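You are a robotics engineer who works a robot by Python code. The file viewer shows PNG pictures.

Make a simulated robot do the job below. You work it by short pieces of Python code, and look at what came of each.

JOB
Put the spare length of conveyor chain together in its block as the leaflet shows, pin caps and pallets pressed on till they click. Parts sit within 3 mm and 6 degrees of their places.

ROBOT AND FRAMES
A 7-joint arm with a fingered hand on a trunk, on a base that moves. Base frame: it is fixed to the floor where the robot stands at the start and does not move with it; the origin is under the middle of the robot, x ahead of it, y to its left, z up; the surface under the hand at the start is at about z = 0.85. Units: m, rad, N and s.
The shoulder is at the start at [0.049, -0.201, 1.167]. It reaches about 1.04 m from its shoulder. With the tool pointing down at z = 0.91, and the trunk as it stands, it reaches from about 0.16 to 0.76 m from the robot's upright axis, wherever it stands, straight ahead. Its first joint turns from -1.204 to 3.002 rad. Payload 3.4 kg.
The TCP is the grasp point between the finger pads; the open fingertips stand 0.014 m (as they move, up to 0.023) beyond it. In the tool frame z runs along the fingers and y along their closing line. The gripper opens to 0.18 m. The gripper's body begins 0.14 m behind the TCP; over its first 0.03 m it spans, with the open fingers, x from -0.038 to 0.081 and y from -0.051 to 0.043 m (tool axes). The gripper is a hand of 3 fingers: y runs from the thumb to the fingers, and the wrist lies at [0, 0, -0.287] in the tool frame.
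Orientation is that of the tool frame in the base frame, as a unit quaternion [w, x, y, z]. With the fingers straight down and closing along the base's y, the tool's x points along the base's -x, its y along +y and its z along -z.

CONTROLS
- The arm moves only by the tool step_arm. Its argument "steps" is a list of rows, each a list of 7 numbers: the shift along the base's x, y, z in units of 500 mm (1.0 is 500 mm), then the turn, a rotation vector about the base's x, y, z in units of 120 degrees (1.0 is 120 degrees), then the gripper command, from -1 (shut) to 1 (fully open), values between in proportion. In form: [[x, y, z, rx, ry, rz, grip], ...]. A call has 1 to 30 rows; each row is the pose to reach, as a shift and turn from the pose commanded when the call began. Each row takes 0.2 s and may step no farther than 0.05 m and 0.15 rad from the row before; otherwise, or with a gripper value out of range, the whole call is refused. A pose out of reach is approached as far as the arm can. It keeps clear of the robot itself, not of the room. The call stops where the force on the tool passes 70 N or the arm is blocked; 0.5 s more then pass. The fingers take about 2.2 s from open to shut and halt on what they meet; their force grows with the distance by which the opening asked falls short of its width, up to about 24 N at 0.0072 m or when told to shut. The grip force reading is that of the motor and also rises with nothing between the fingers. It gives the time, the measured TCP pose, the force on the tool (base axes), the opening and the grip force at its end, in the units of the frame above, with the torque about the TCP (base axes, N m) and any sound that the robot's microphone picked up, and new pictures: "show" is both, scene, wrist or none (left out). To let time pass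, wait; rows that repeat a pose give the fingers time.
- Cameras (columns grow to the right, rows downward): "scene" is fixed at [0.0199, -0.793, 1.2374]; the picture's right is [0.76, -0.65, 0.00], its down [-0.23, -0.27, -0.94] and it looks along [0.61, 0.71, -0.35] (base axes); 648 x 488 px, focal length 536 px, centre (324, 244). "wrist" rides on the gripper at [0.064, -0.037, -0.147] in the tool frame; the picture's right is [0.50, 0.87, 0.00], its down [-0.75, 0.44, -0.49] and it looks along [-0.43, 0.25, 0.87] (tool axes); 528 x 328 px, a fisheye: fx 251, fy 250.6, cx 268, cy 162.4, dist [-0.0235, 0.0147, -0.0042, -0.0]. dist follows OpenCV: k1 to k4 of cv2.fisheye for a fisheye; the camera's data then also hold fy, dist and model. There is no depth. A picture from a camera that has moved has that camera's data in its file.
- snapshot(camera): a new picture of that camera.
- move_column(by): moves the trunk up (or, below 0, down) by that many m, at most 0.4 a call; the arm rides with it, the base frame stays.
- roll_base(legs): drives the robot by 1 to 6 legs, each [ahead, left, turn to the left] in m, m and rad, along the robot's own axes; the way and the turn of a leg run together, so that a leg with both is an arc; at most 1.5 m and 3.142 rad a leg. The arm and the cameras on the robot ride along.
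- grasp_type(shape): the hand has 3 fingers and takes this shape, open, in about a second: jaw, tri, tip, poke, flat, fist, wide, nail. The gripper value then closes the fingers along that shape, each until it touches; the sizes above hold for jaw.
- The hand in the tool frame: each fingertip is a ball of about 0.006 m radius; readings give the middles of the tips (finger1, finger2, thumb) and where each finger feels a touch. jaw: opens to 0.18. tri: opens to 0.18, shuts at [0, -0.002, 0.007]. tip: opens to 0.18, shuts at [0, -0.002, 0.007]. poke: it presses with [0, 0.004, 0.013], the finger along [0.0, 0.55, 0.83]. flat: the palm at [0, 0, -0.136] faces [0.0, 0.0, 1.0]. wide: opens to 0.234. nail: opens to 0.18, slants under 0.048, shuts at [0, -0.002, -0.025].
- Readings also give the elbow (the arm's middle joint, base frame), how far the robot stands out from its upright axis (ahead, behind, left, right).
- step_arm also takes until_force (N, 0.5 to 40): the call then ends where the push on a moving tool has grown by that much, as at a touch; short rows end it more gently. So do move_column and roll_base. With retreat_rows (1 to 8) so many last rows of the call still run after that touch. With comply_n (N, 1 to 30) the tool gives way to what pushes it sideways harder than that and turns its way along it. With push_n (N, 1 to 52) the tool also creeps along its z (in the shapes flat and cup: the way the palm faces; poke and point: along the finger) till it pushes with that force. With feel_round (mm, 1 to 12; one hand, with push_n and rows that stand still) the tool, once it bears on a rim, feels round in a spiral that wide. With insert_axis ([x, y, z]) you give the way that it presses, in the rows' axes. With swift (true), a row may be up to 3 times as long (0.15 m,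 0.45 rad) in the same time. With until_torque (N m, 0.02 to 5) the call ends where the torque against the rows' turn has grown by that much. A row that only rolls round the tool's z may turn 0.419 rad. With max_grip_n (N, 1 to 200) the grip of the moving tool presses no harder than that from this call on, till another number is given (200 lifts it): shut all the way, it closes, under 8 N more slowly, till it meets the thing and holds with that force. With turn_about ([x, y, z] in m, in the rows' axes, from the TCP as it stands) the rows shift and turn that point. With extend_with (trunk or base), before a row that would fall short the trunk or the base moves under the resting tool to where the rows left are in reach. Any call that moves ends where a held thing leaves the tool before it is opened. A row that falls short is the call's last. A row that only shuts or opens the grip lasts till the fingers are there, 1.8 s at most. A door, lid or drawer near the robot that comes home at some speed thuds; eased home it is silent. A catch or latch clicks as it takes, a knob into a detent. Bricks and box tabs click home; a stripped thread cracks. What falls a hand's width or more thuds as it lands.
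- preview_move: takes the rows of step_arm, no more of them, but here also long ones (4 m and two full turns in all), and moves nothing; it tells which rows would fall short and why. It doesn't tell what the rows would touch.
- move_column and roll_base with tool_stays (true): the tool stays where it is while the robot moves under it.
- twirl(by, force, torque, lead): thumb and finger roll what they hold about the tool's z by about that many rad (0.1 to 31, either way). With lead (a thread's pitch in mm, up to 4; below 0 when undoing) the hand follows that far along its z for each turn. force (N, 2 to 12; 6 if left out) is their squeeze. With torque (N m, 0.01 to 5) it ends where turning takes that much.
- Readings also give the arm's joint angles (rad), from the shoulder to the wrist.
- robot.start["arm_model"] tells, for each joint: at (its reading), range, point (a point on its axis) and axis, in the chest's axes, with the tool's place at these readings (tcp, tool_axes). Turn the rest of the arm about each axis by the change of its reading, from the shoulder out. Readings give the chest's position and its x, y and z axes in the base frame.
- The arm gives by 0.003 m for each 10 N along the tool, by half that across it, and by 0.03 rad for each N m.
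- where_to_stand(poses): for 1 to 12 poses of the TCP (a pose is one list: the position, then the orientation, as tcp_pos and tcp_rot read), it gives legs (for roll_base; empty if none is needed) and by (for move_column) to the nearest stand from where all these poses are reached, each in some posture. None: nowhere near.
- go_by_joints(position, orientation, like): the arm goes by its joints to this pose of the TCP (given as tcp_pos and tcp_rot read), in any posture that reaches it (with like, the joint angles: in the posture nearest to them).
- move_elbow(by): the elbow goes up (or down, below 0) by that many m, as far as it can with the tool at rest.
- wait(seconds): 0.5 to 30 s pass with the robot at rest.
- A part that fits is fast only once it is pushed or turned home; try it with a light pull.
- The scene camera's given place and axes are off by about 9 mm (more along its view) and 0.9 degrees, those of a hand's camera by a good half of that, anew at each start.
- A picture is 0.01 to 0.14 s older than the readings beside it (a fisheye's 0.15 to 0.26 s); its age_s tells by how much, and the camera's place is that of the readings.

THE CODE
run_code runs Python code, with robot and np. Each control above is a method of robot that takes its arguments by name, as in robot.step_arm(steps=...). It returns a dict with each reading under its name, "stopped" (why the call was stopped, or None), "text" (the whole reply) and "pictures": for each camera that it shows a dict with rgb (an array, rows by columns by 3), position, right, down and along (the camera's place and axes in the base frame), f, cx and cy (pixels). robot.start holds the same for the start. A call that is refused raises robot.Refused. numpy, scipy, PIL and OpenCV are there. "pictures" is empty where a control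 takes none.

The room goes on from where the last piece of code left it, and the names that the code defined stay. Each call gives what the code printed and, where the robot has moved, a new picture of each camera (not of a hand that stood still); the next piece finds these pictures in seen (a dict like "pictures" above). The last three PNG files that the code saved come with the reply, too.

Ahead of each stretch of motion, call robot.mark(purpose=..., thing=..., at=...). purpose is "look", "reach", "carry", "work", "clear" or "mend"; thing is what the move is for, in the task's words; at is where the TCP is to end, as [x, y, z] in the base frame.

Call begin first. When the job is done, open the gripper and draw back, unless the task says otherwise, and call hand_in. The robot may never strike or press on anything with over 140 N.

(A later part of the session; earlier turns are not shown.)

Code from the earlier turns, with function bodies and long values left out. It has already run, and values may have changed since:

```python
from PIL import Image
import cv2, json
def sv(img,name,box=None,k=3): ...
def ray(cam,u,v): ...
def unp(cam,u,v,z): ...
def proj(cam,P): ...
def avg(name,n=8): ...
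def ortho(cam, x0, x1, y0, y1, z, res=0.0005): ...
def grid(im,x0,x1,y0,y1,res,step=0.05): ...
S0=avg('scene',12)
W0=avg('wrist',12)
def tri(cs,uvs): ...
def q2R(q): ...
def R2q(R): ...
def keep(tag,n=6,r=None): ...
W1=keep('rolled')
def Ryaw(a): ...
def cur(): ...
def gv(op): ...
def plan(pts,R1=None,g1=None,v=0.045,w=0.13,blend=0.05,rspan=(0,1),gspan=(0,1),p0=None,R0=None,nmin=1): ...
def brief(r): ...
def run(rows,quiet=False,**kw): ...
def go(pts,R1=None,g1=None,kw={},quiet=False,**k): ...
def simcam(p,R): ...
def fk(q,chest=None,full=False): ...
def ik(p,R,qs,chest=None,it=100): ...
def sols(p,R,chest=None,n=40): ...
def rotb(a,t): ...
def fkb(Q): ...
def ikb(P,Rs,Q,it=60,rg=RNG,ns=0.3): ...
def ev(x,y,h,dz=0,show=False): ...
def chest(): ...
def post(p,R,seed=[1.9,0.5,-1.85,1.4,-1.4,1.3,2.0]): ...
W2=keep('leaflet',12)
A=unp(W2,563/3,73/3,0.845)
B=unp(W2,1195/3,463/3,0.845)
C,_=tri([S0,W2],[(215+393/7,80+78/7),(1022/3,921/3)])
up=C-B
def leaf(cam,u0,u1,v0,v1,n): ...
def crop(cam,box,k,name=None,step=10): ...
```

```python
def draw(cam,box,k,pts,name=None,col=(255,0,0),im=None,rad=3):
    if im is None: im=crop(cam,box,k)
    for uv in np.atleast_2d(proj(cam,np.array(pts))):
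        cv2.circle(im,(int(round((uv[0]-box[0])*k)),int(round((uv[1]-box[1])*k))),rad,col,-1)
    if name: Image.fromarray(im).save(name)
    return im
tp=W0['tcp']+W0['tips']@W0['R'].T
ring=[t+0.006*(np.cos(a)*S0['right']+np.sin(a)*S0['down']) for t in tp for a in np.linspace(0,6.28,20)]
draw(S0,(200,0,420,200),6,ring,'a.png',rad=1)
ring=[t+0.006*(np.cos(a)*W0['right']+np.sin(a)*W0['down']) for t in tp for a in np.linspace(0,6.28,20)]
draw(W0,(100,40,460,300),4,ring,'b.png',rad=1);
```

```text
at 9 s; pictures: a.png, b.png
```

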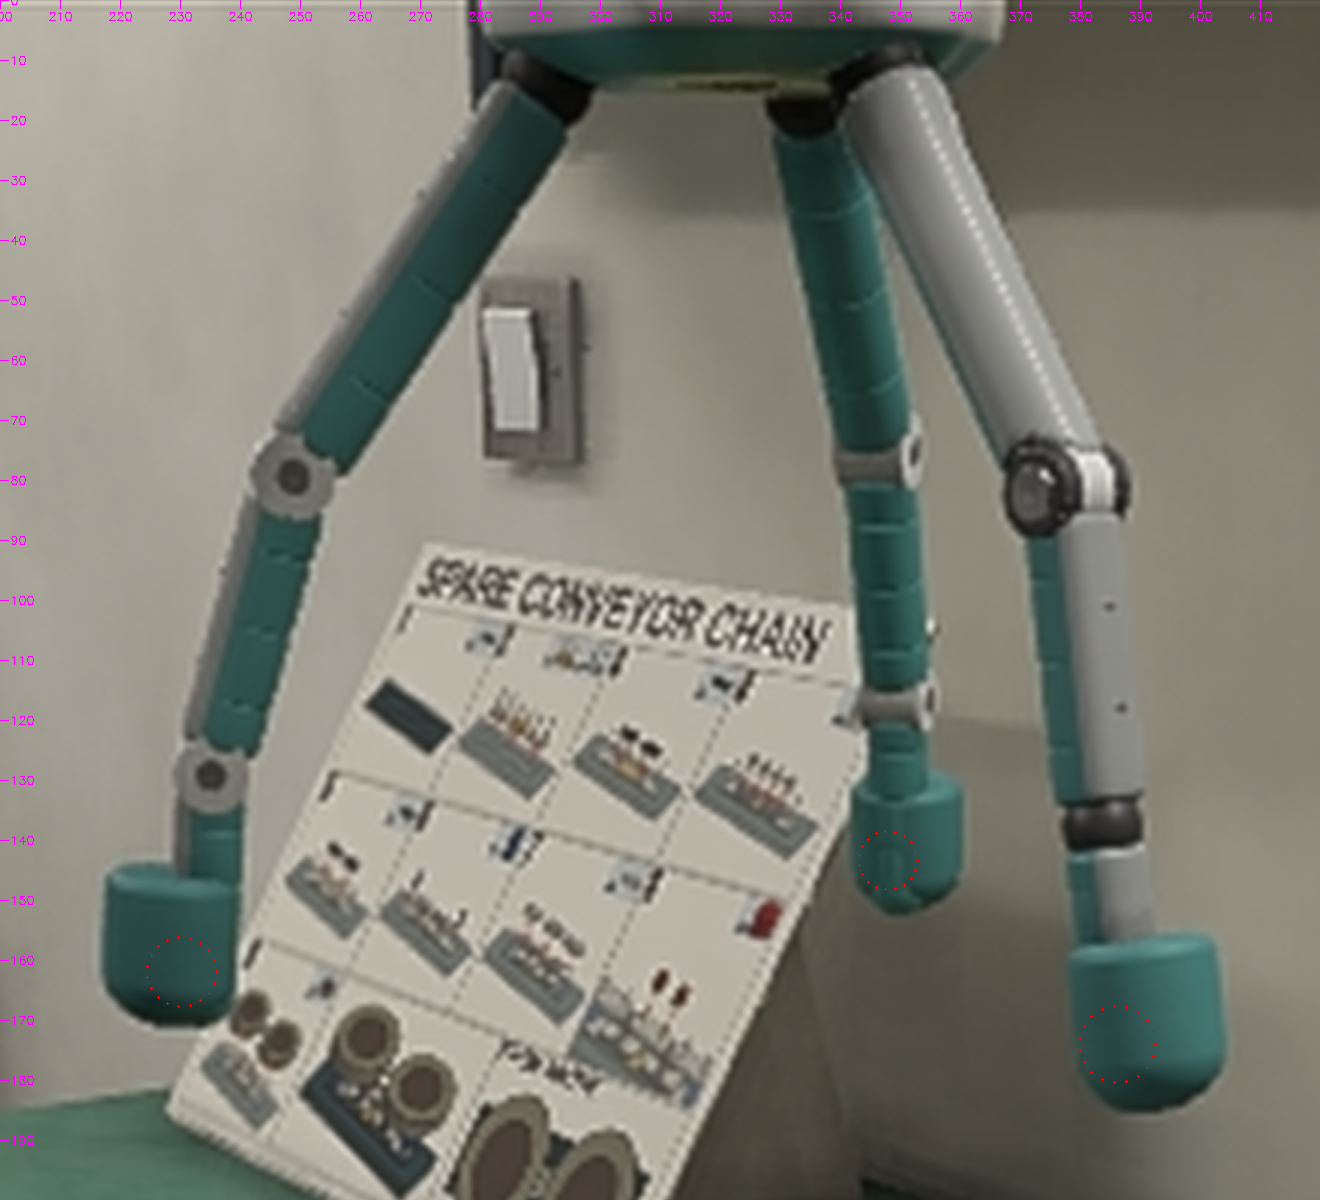

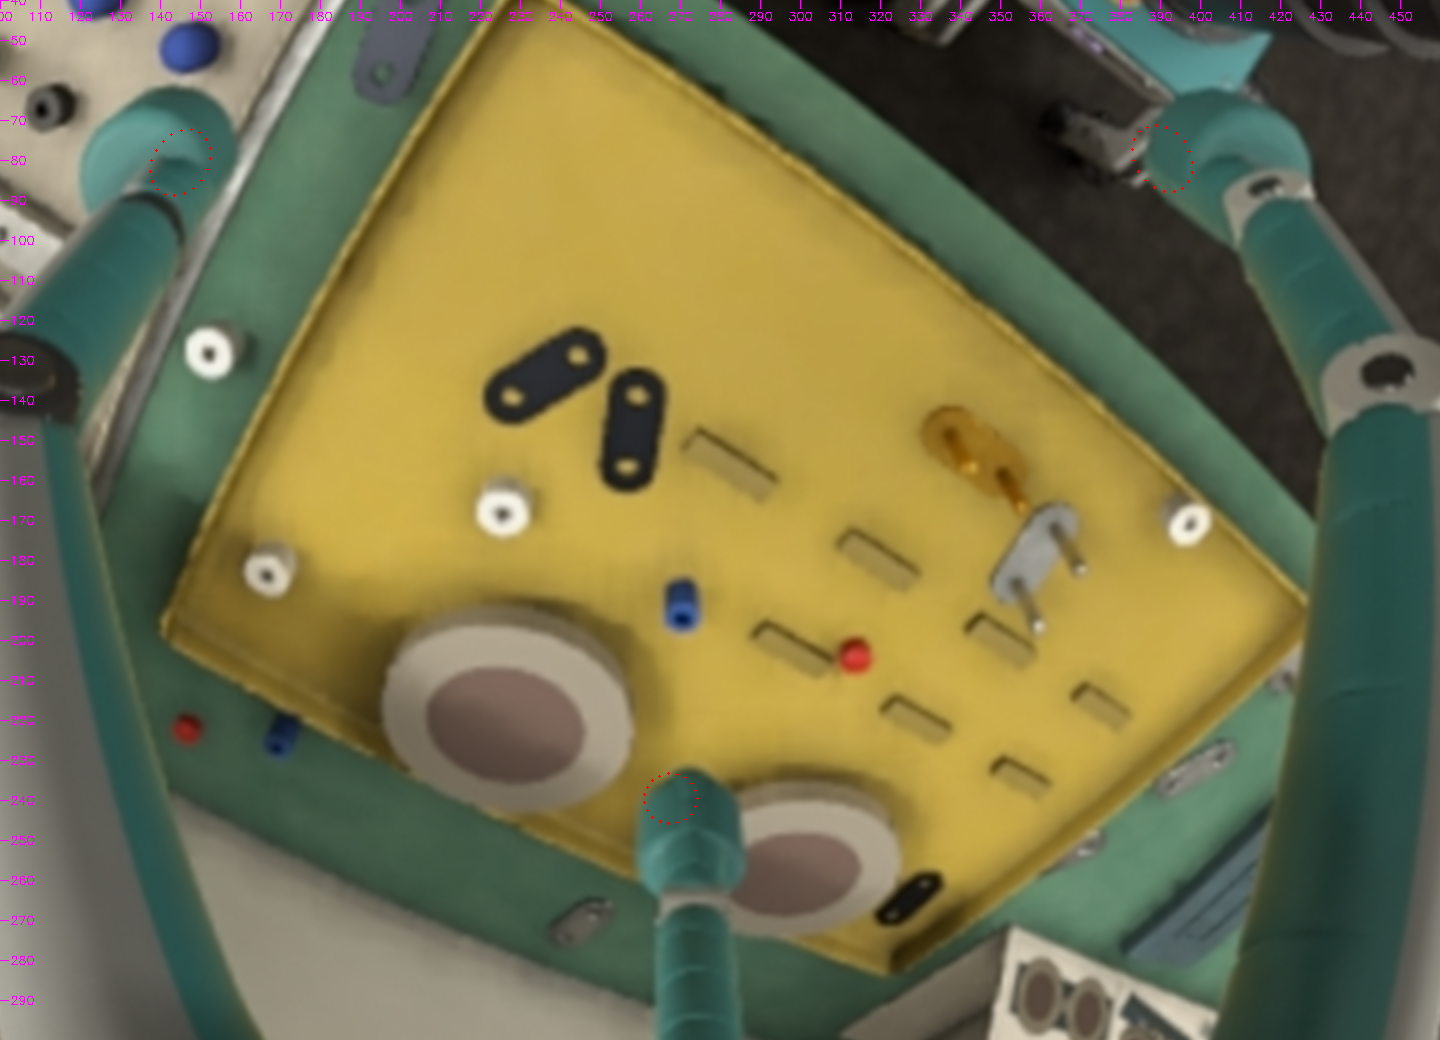

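```python
robot.mark(purpose='reach',thing='grey pin link beside the tray',at=[0.436,0.141,0.86])
rows=plan([(0.57,0.25,1.0)],Ryaw(1.55))
print(len(rows),robot.preview_move(steps=rows)['text'])
r=run(rows)
W3=keep('block',12)
sv(W3['rgb'],'a.png',None,3)
print(W3['R'].T@(W3['position']-W3['tcp']))
```

```text
15 every row is in reach
fingertips at the last pose, as now bent (base frame): [[0.518, 0.167, 0.992], [0.522, 0.333, 0.992], [0.664, 0.247, 0.993]]
{'time': 12.5, 'stopped': None, 'tcp_pos': [0.5676, 0.249, 0.9985], 'tcp_rot': [0.002, -0.7, 0.714, -0.001], 'ft_force': [-0.9, -0.5, 0.1], 'ft_torque': [-0.05, -0.05, 0.01], 'opening': 0.18, 'finger_force': 0.1}
   fingertips: [[0.0833, 0.0484, 0.0073], [-0.0834, 0.0481, 0.0069], [-0.0002, -0.0954, 0.0068]]
   joint angles: [2.039, 0.199, -1.752, 1.494, -1.208, 1.497, 1.267]
   joints allow a turn about the tool's z of: [2.269, -4.189]
[ 0.0651 -0.0376 -0.1477]
at 13 s; pictures: scene, wrist, a.png
```

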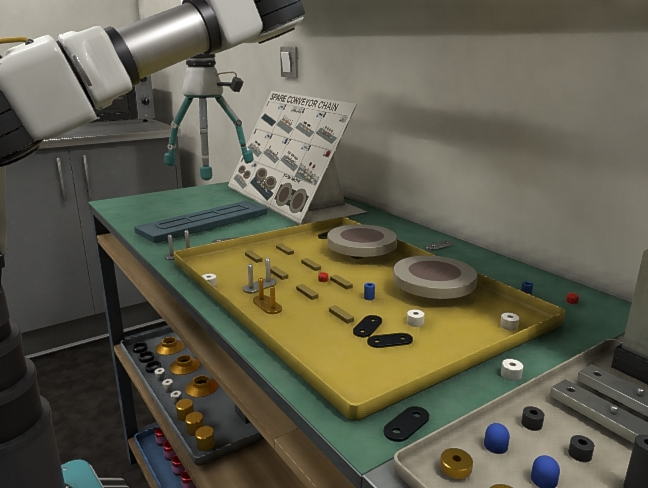

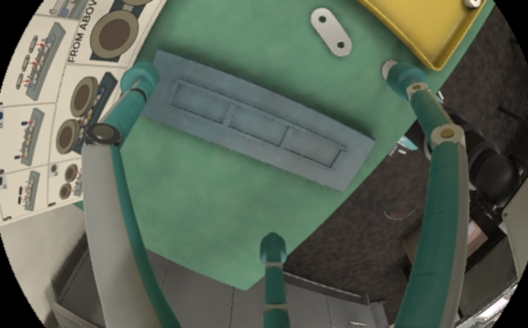

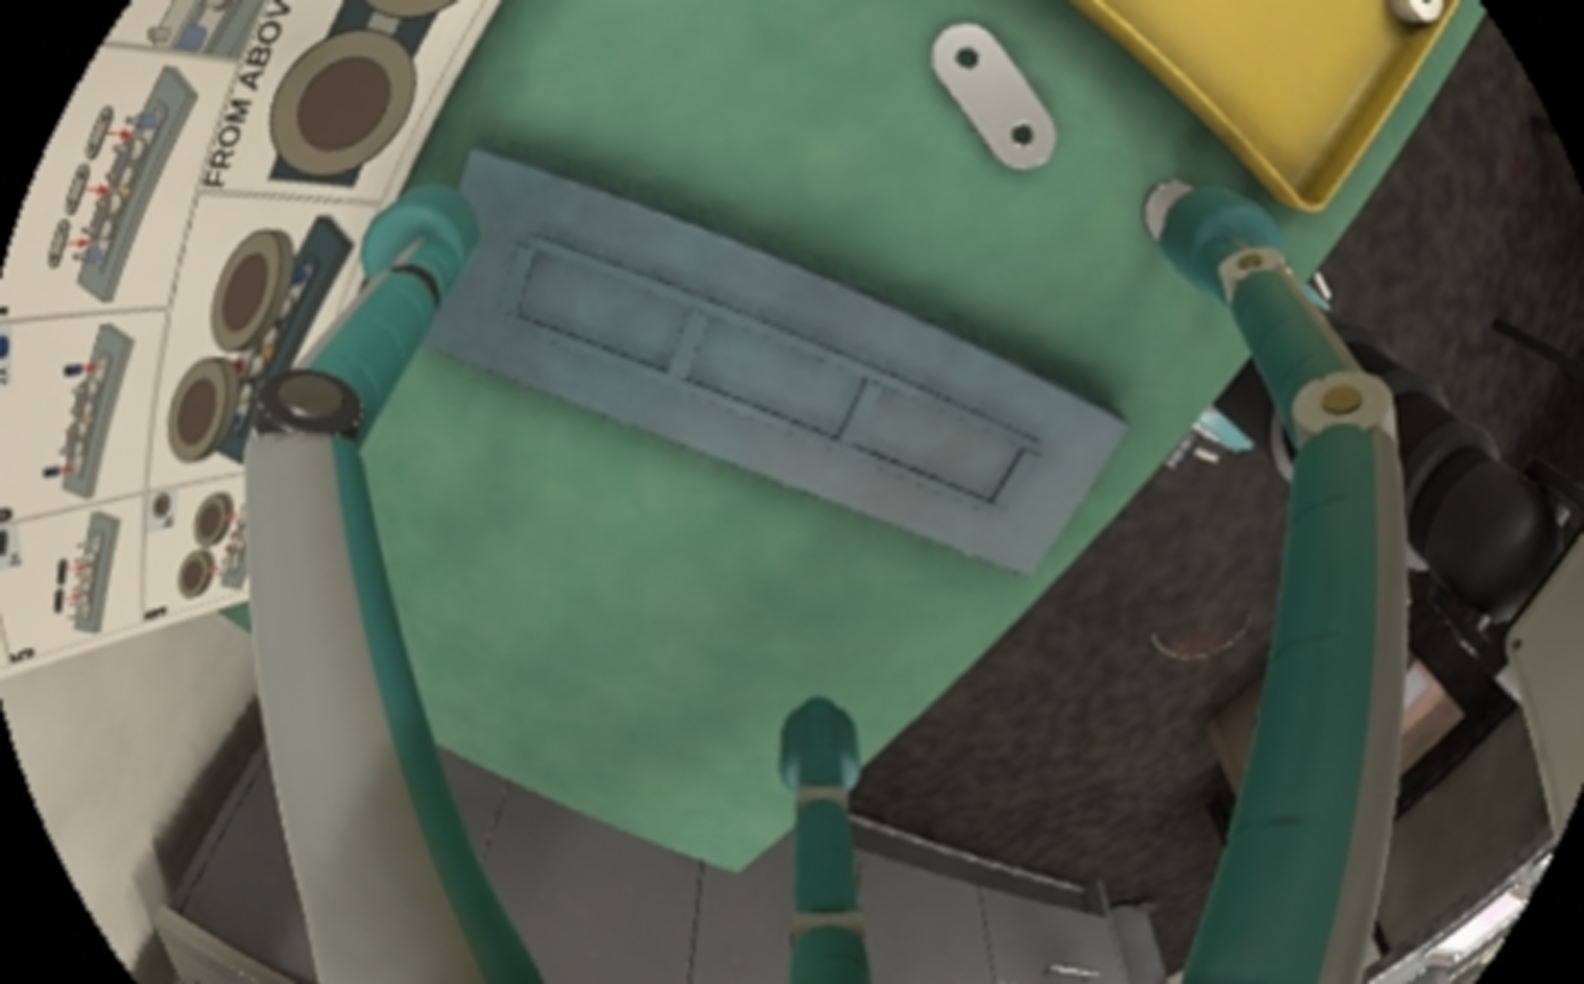

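```python
rows=plan([(0.436,0.142,0.94)],Ryaw(np.pi+0.1),gv(0.044))
r=run(rows)
W4=keep('overA',12)
sv(W4['rgb'],'a.png',None,3)
print(W4['R'].T@(W4['position']-W4['tcp']))
S1=avg('scene',8);crop(S1,(110,130,270,290),7,'b.png');
```

```text
{'time': 16.1, 'stopped': None, 'tcp_pos': [0.4359, 0.1428, 0.942], 'tcp_rot': [-0.003, 0.999, 0.048, -0.001], 'ft_force': [-0.1, 0.0, -0.1], 'ft_torque': [0.03, -0.02, 0.04], 'opening': 0.037, 'finger_force': 0.0}
   fingertips: [[0.0226, 0.0117, -0.0236], [-0.0224, 0.0131, -0.0244], [-0.0006, -0.0262, -0.0249]]
   joint angles: [1.916, 0.504, -1.651, 2.087, -1.363, 1.497, -0.099]
   joints allow a turn about the tool's z of: [3.665, -2.793]
[ 0.0653 -0.0376 -0.1488]
at 16 s; pictures: scene, wrist, a.png, b.png
```

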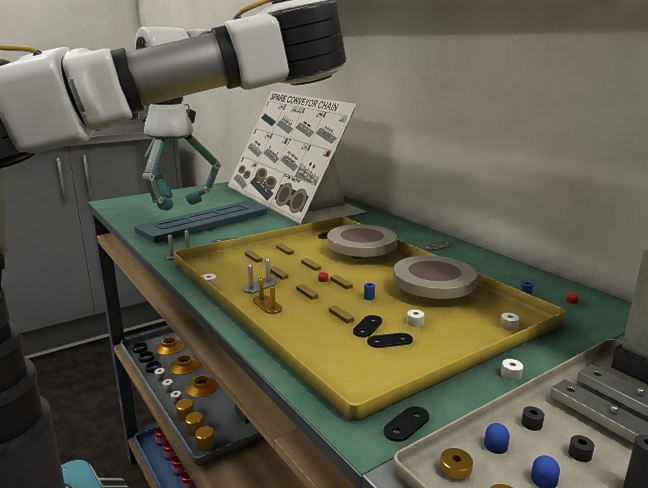

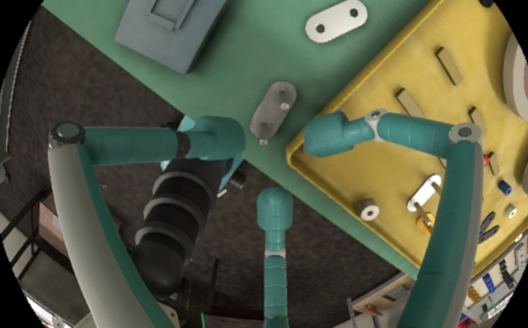

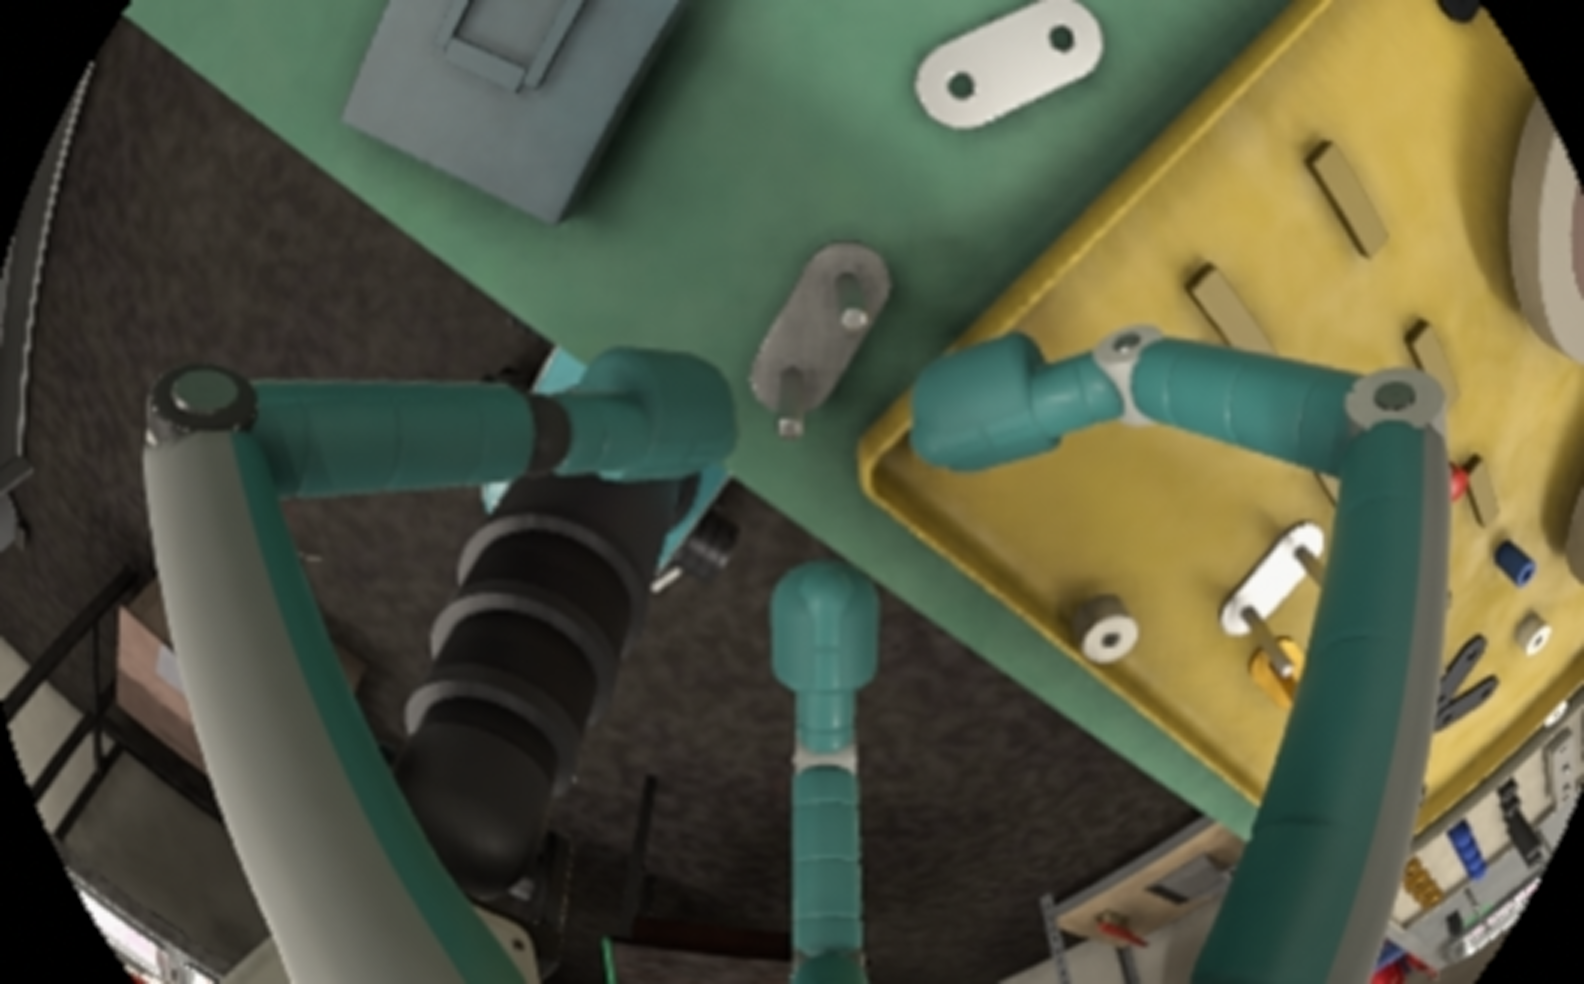

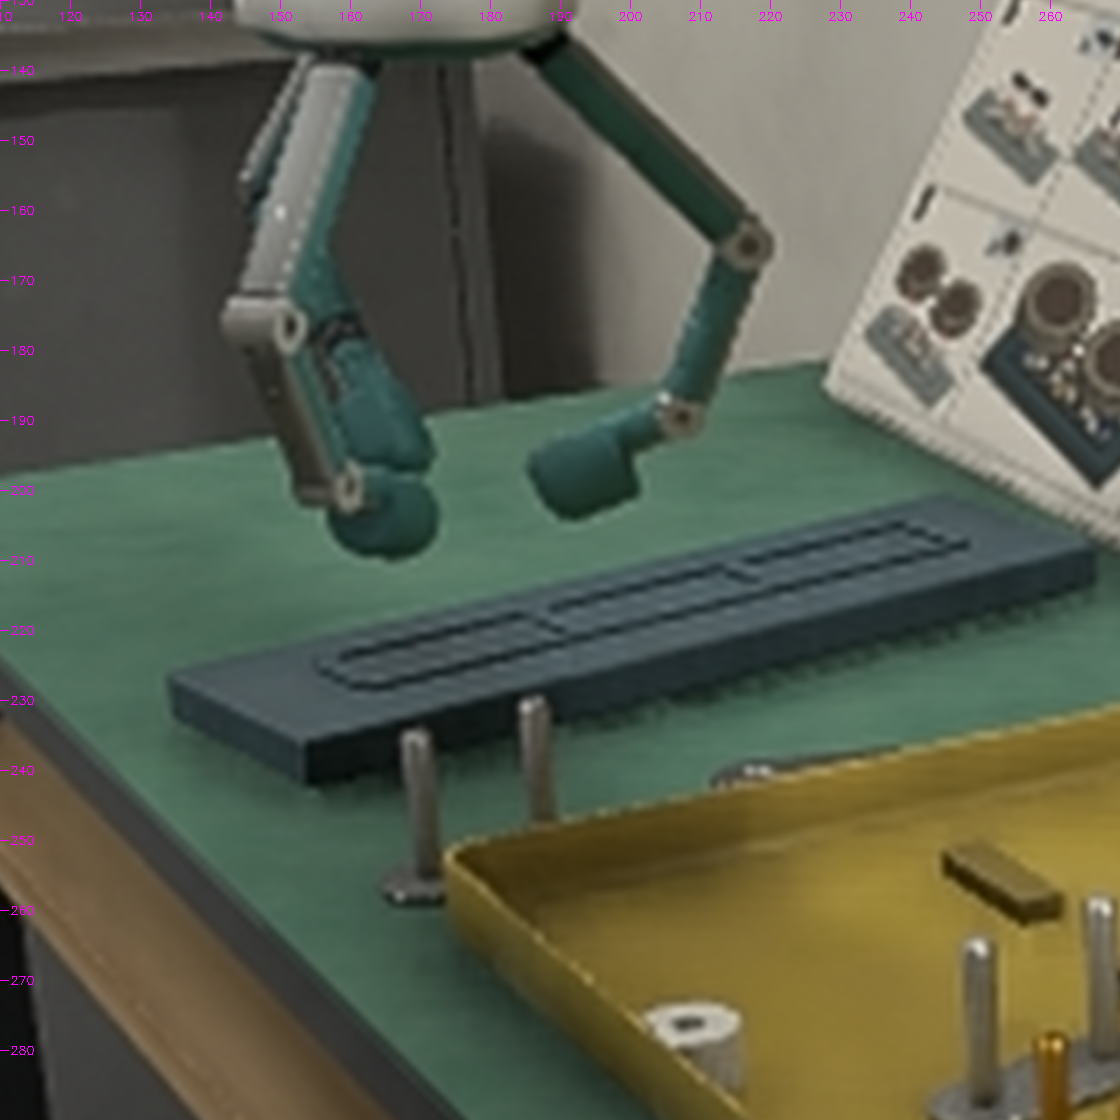

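```python
def tile(items,name,cols=3):
    ims=[crop(c,b_,k,step=5 if k>=12 else 10) for c,b_,k in items]
    h=max(i.shape[0] for i in ims);w=max(i.shape[1] for i in ims)
    out=np.zeros((h*((len(ims)+cols-1)//cols),w*cols,3),np.uint8)
    for n,i in enumerate(ims): out[n//cols*h:n//cols*h+i.shape[0],n%cols*w:n%cols*w+i.shape[1]]=i
    Image.fromarray(out).save(name)
b=(0.38,0.78,0.08,0.42)
im=np.concatenate([grid(ortho(c,*b,0.864,0.0004),*b,0.0004) for c in (W3,W2)],1);Image.fromarray(im).save('a.png')
crop(W4,(100,0,400,170),5,'b.png');
crop(W3,(130,0,400,200),5.5,'c.png');
```

```text
at 16 s; pictures: a.png, b.png, c.png
```

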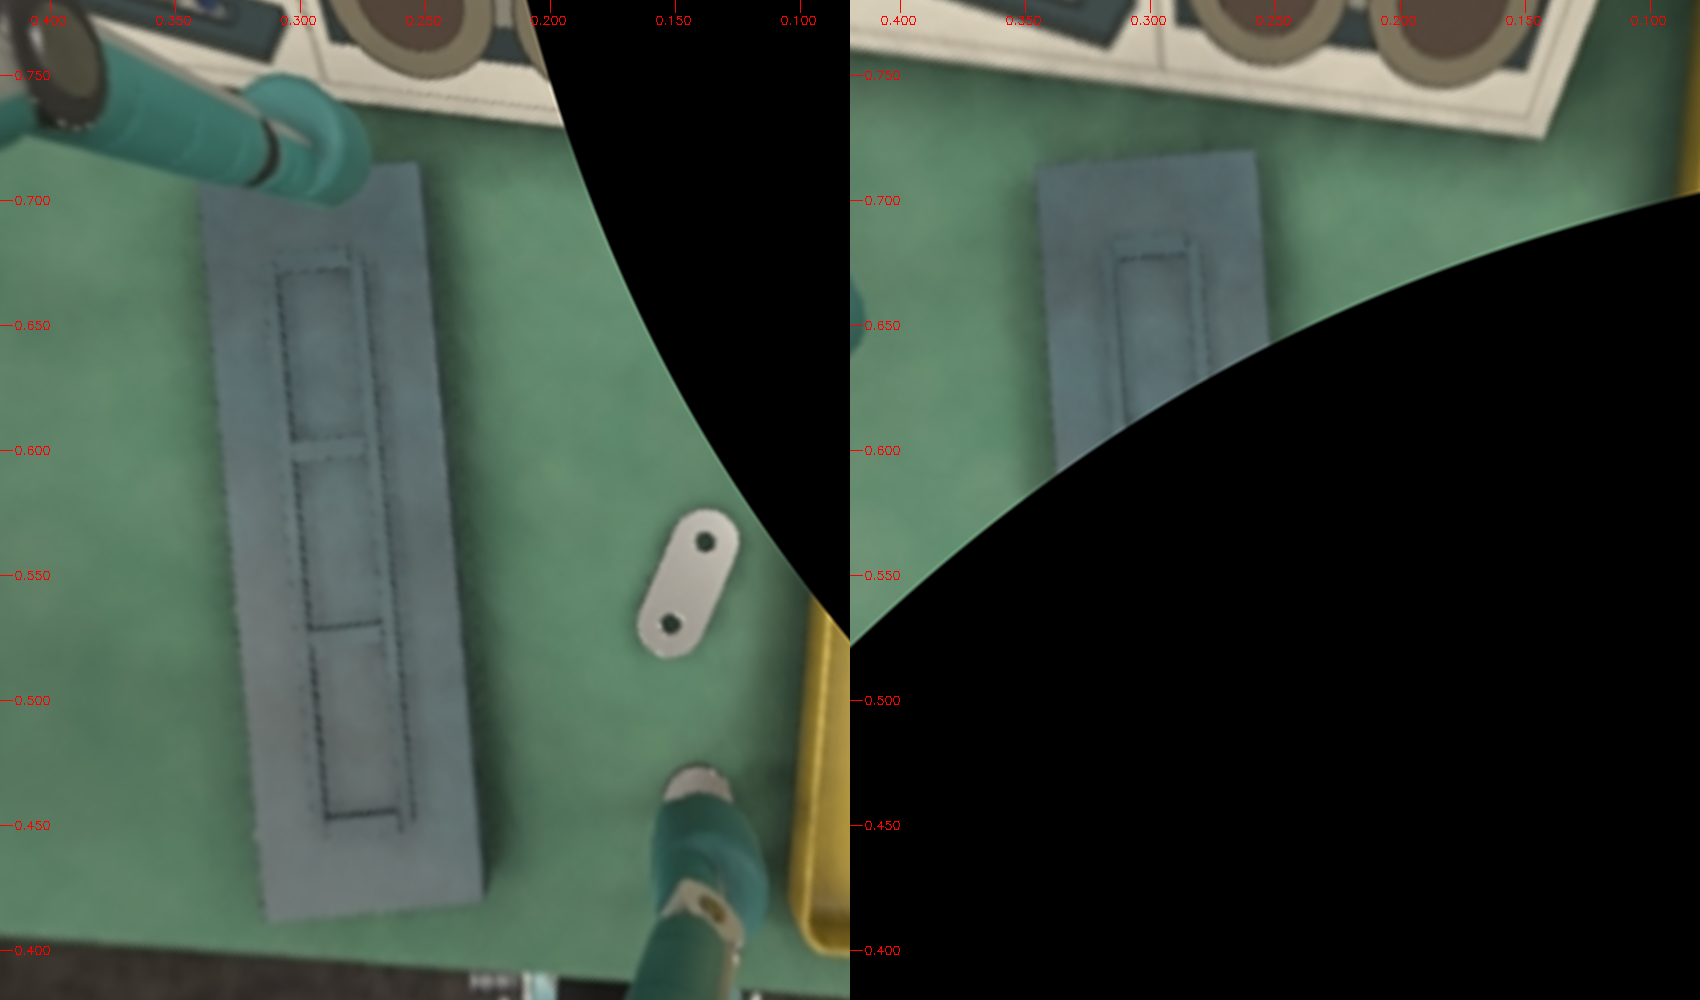

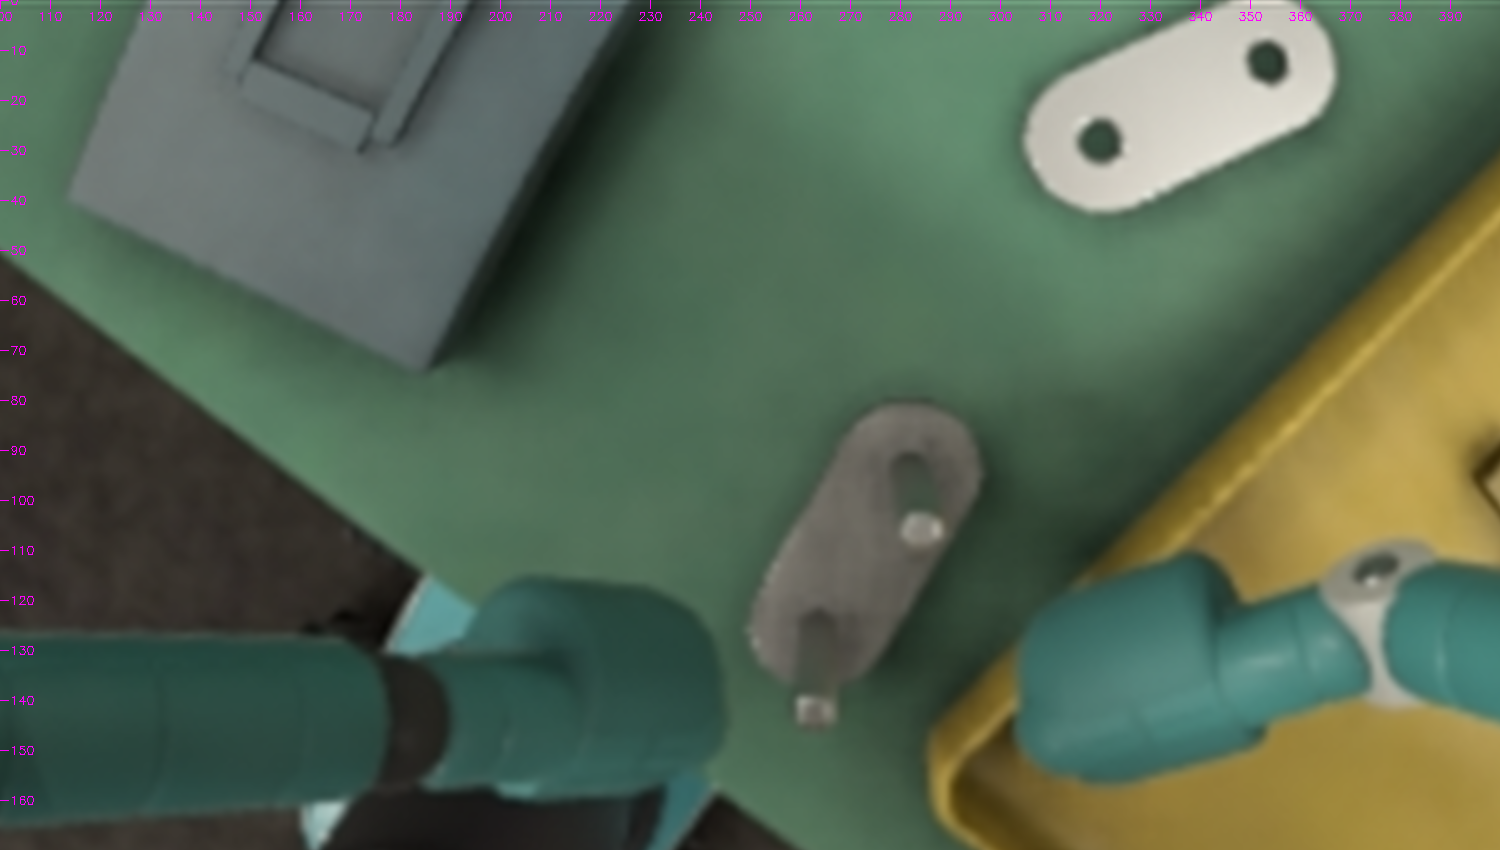

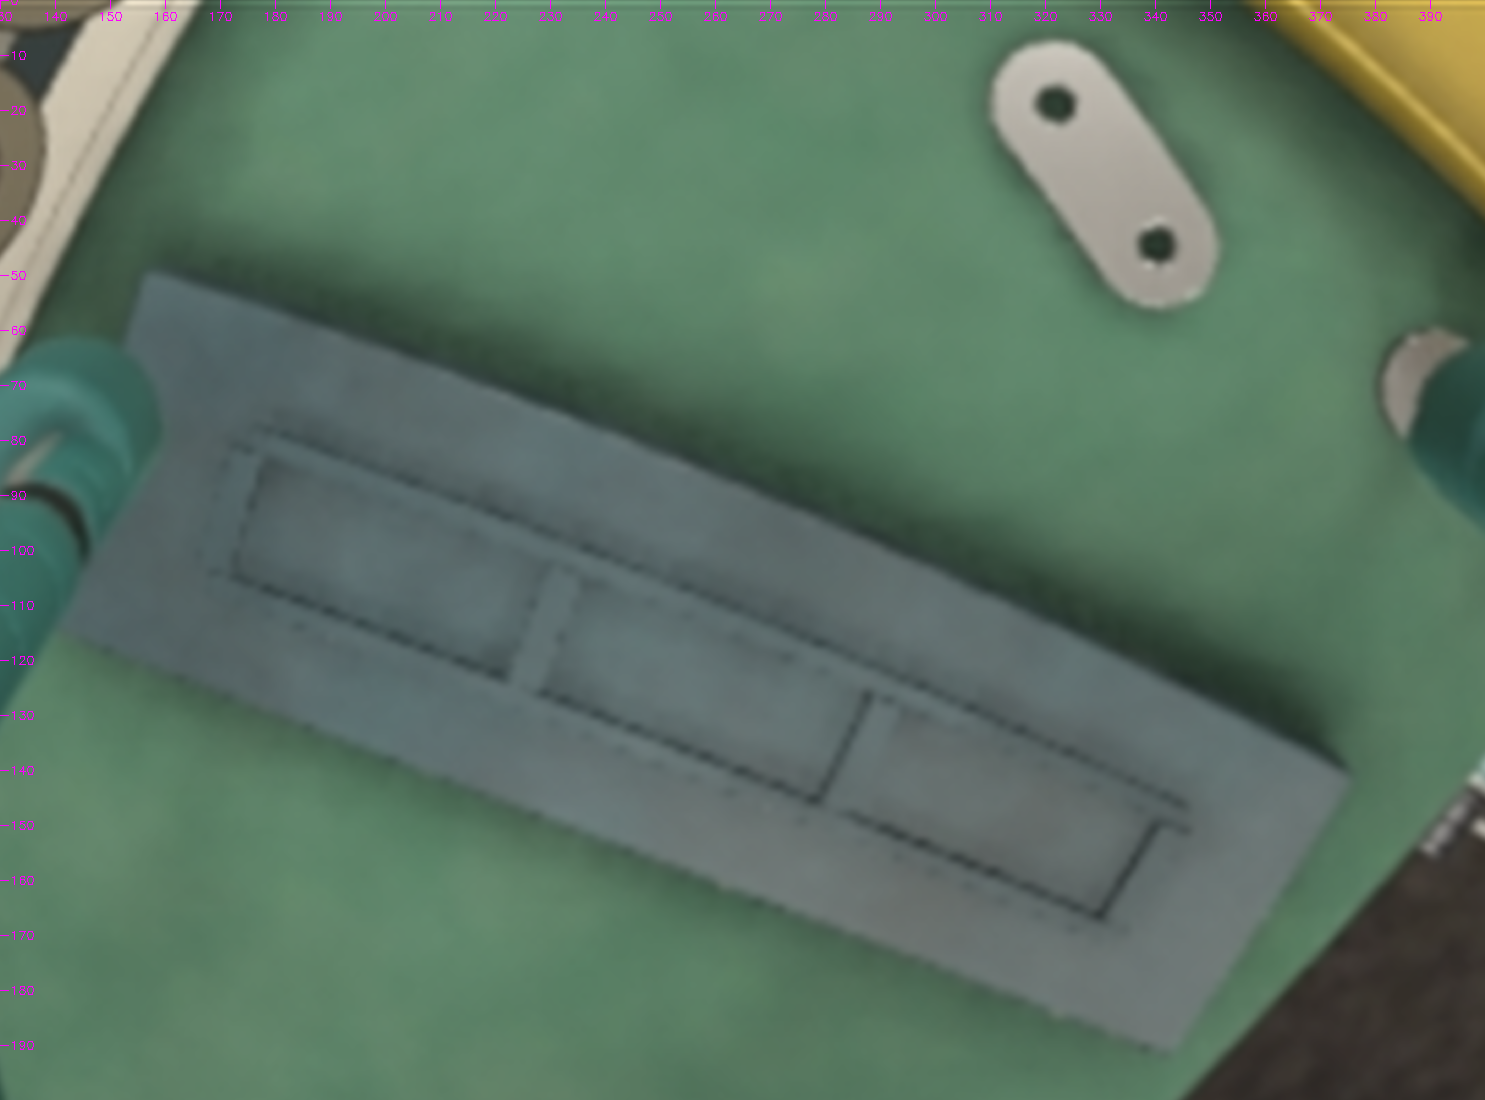

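```python
tile([(W2,(250,35,340,85),7),(W2,(110,0,200,50),7),(W2,(40,30,130,80),7),(W2,(360,130,450,180),7),(W3,(210,265,300,315),7),(W4,(350,170,440,230),7),(S0,(120,195,210,255),7),(S0,(215,175,305,235),7),(S0,(75,185,165,245),7)],'a.png')
tile([(W0,(140,110,280,200),6),(W1,(90,40,230,130),6),(S0,(345,300,485,390),6),(W0,(300,200,440,290),6)],'b.png',2)
```

```text
at 16 s; pictures: a.png, b.png
```

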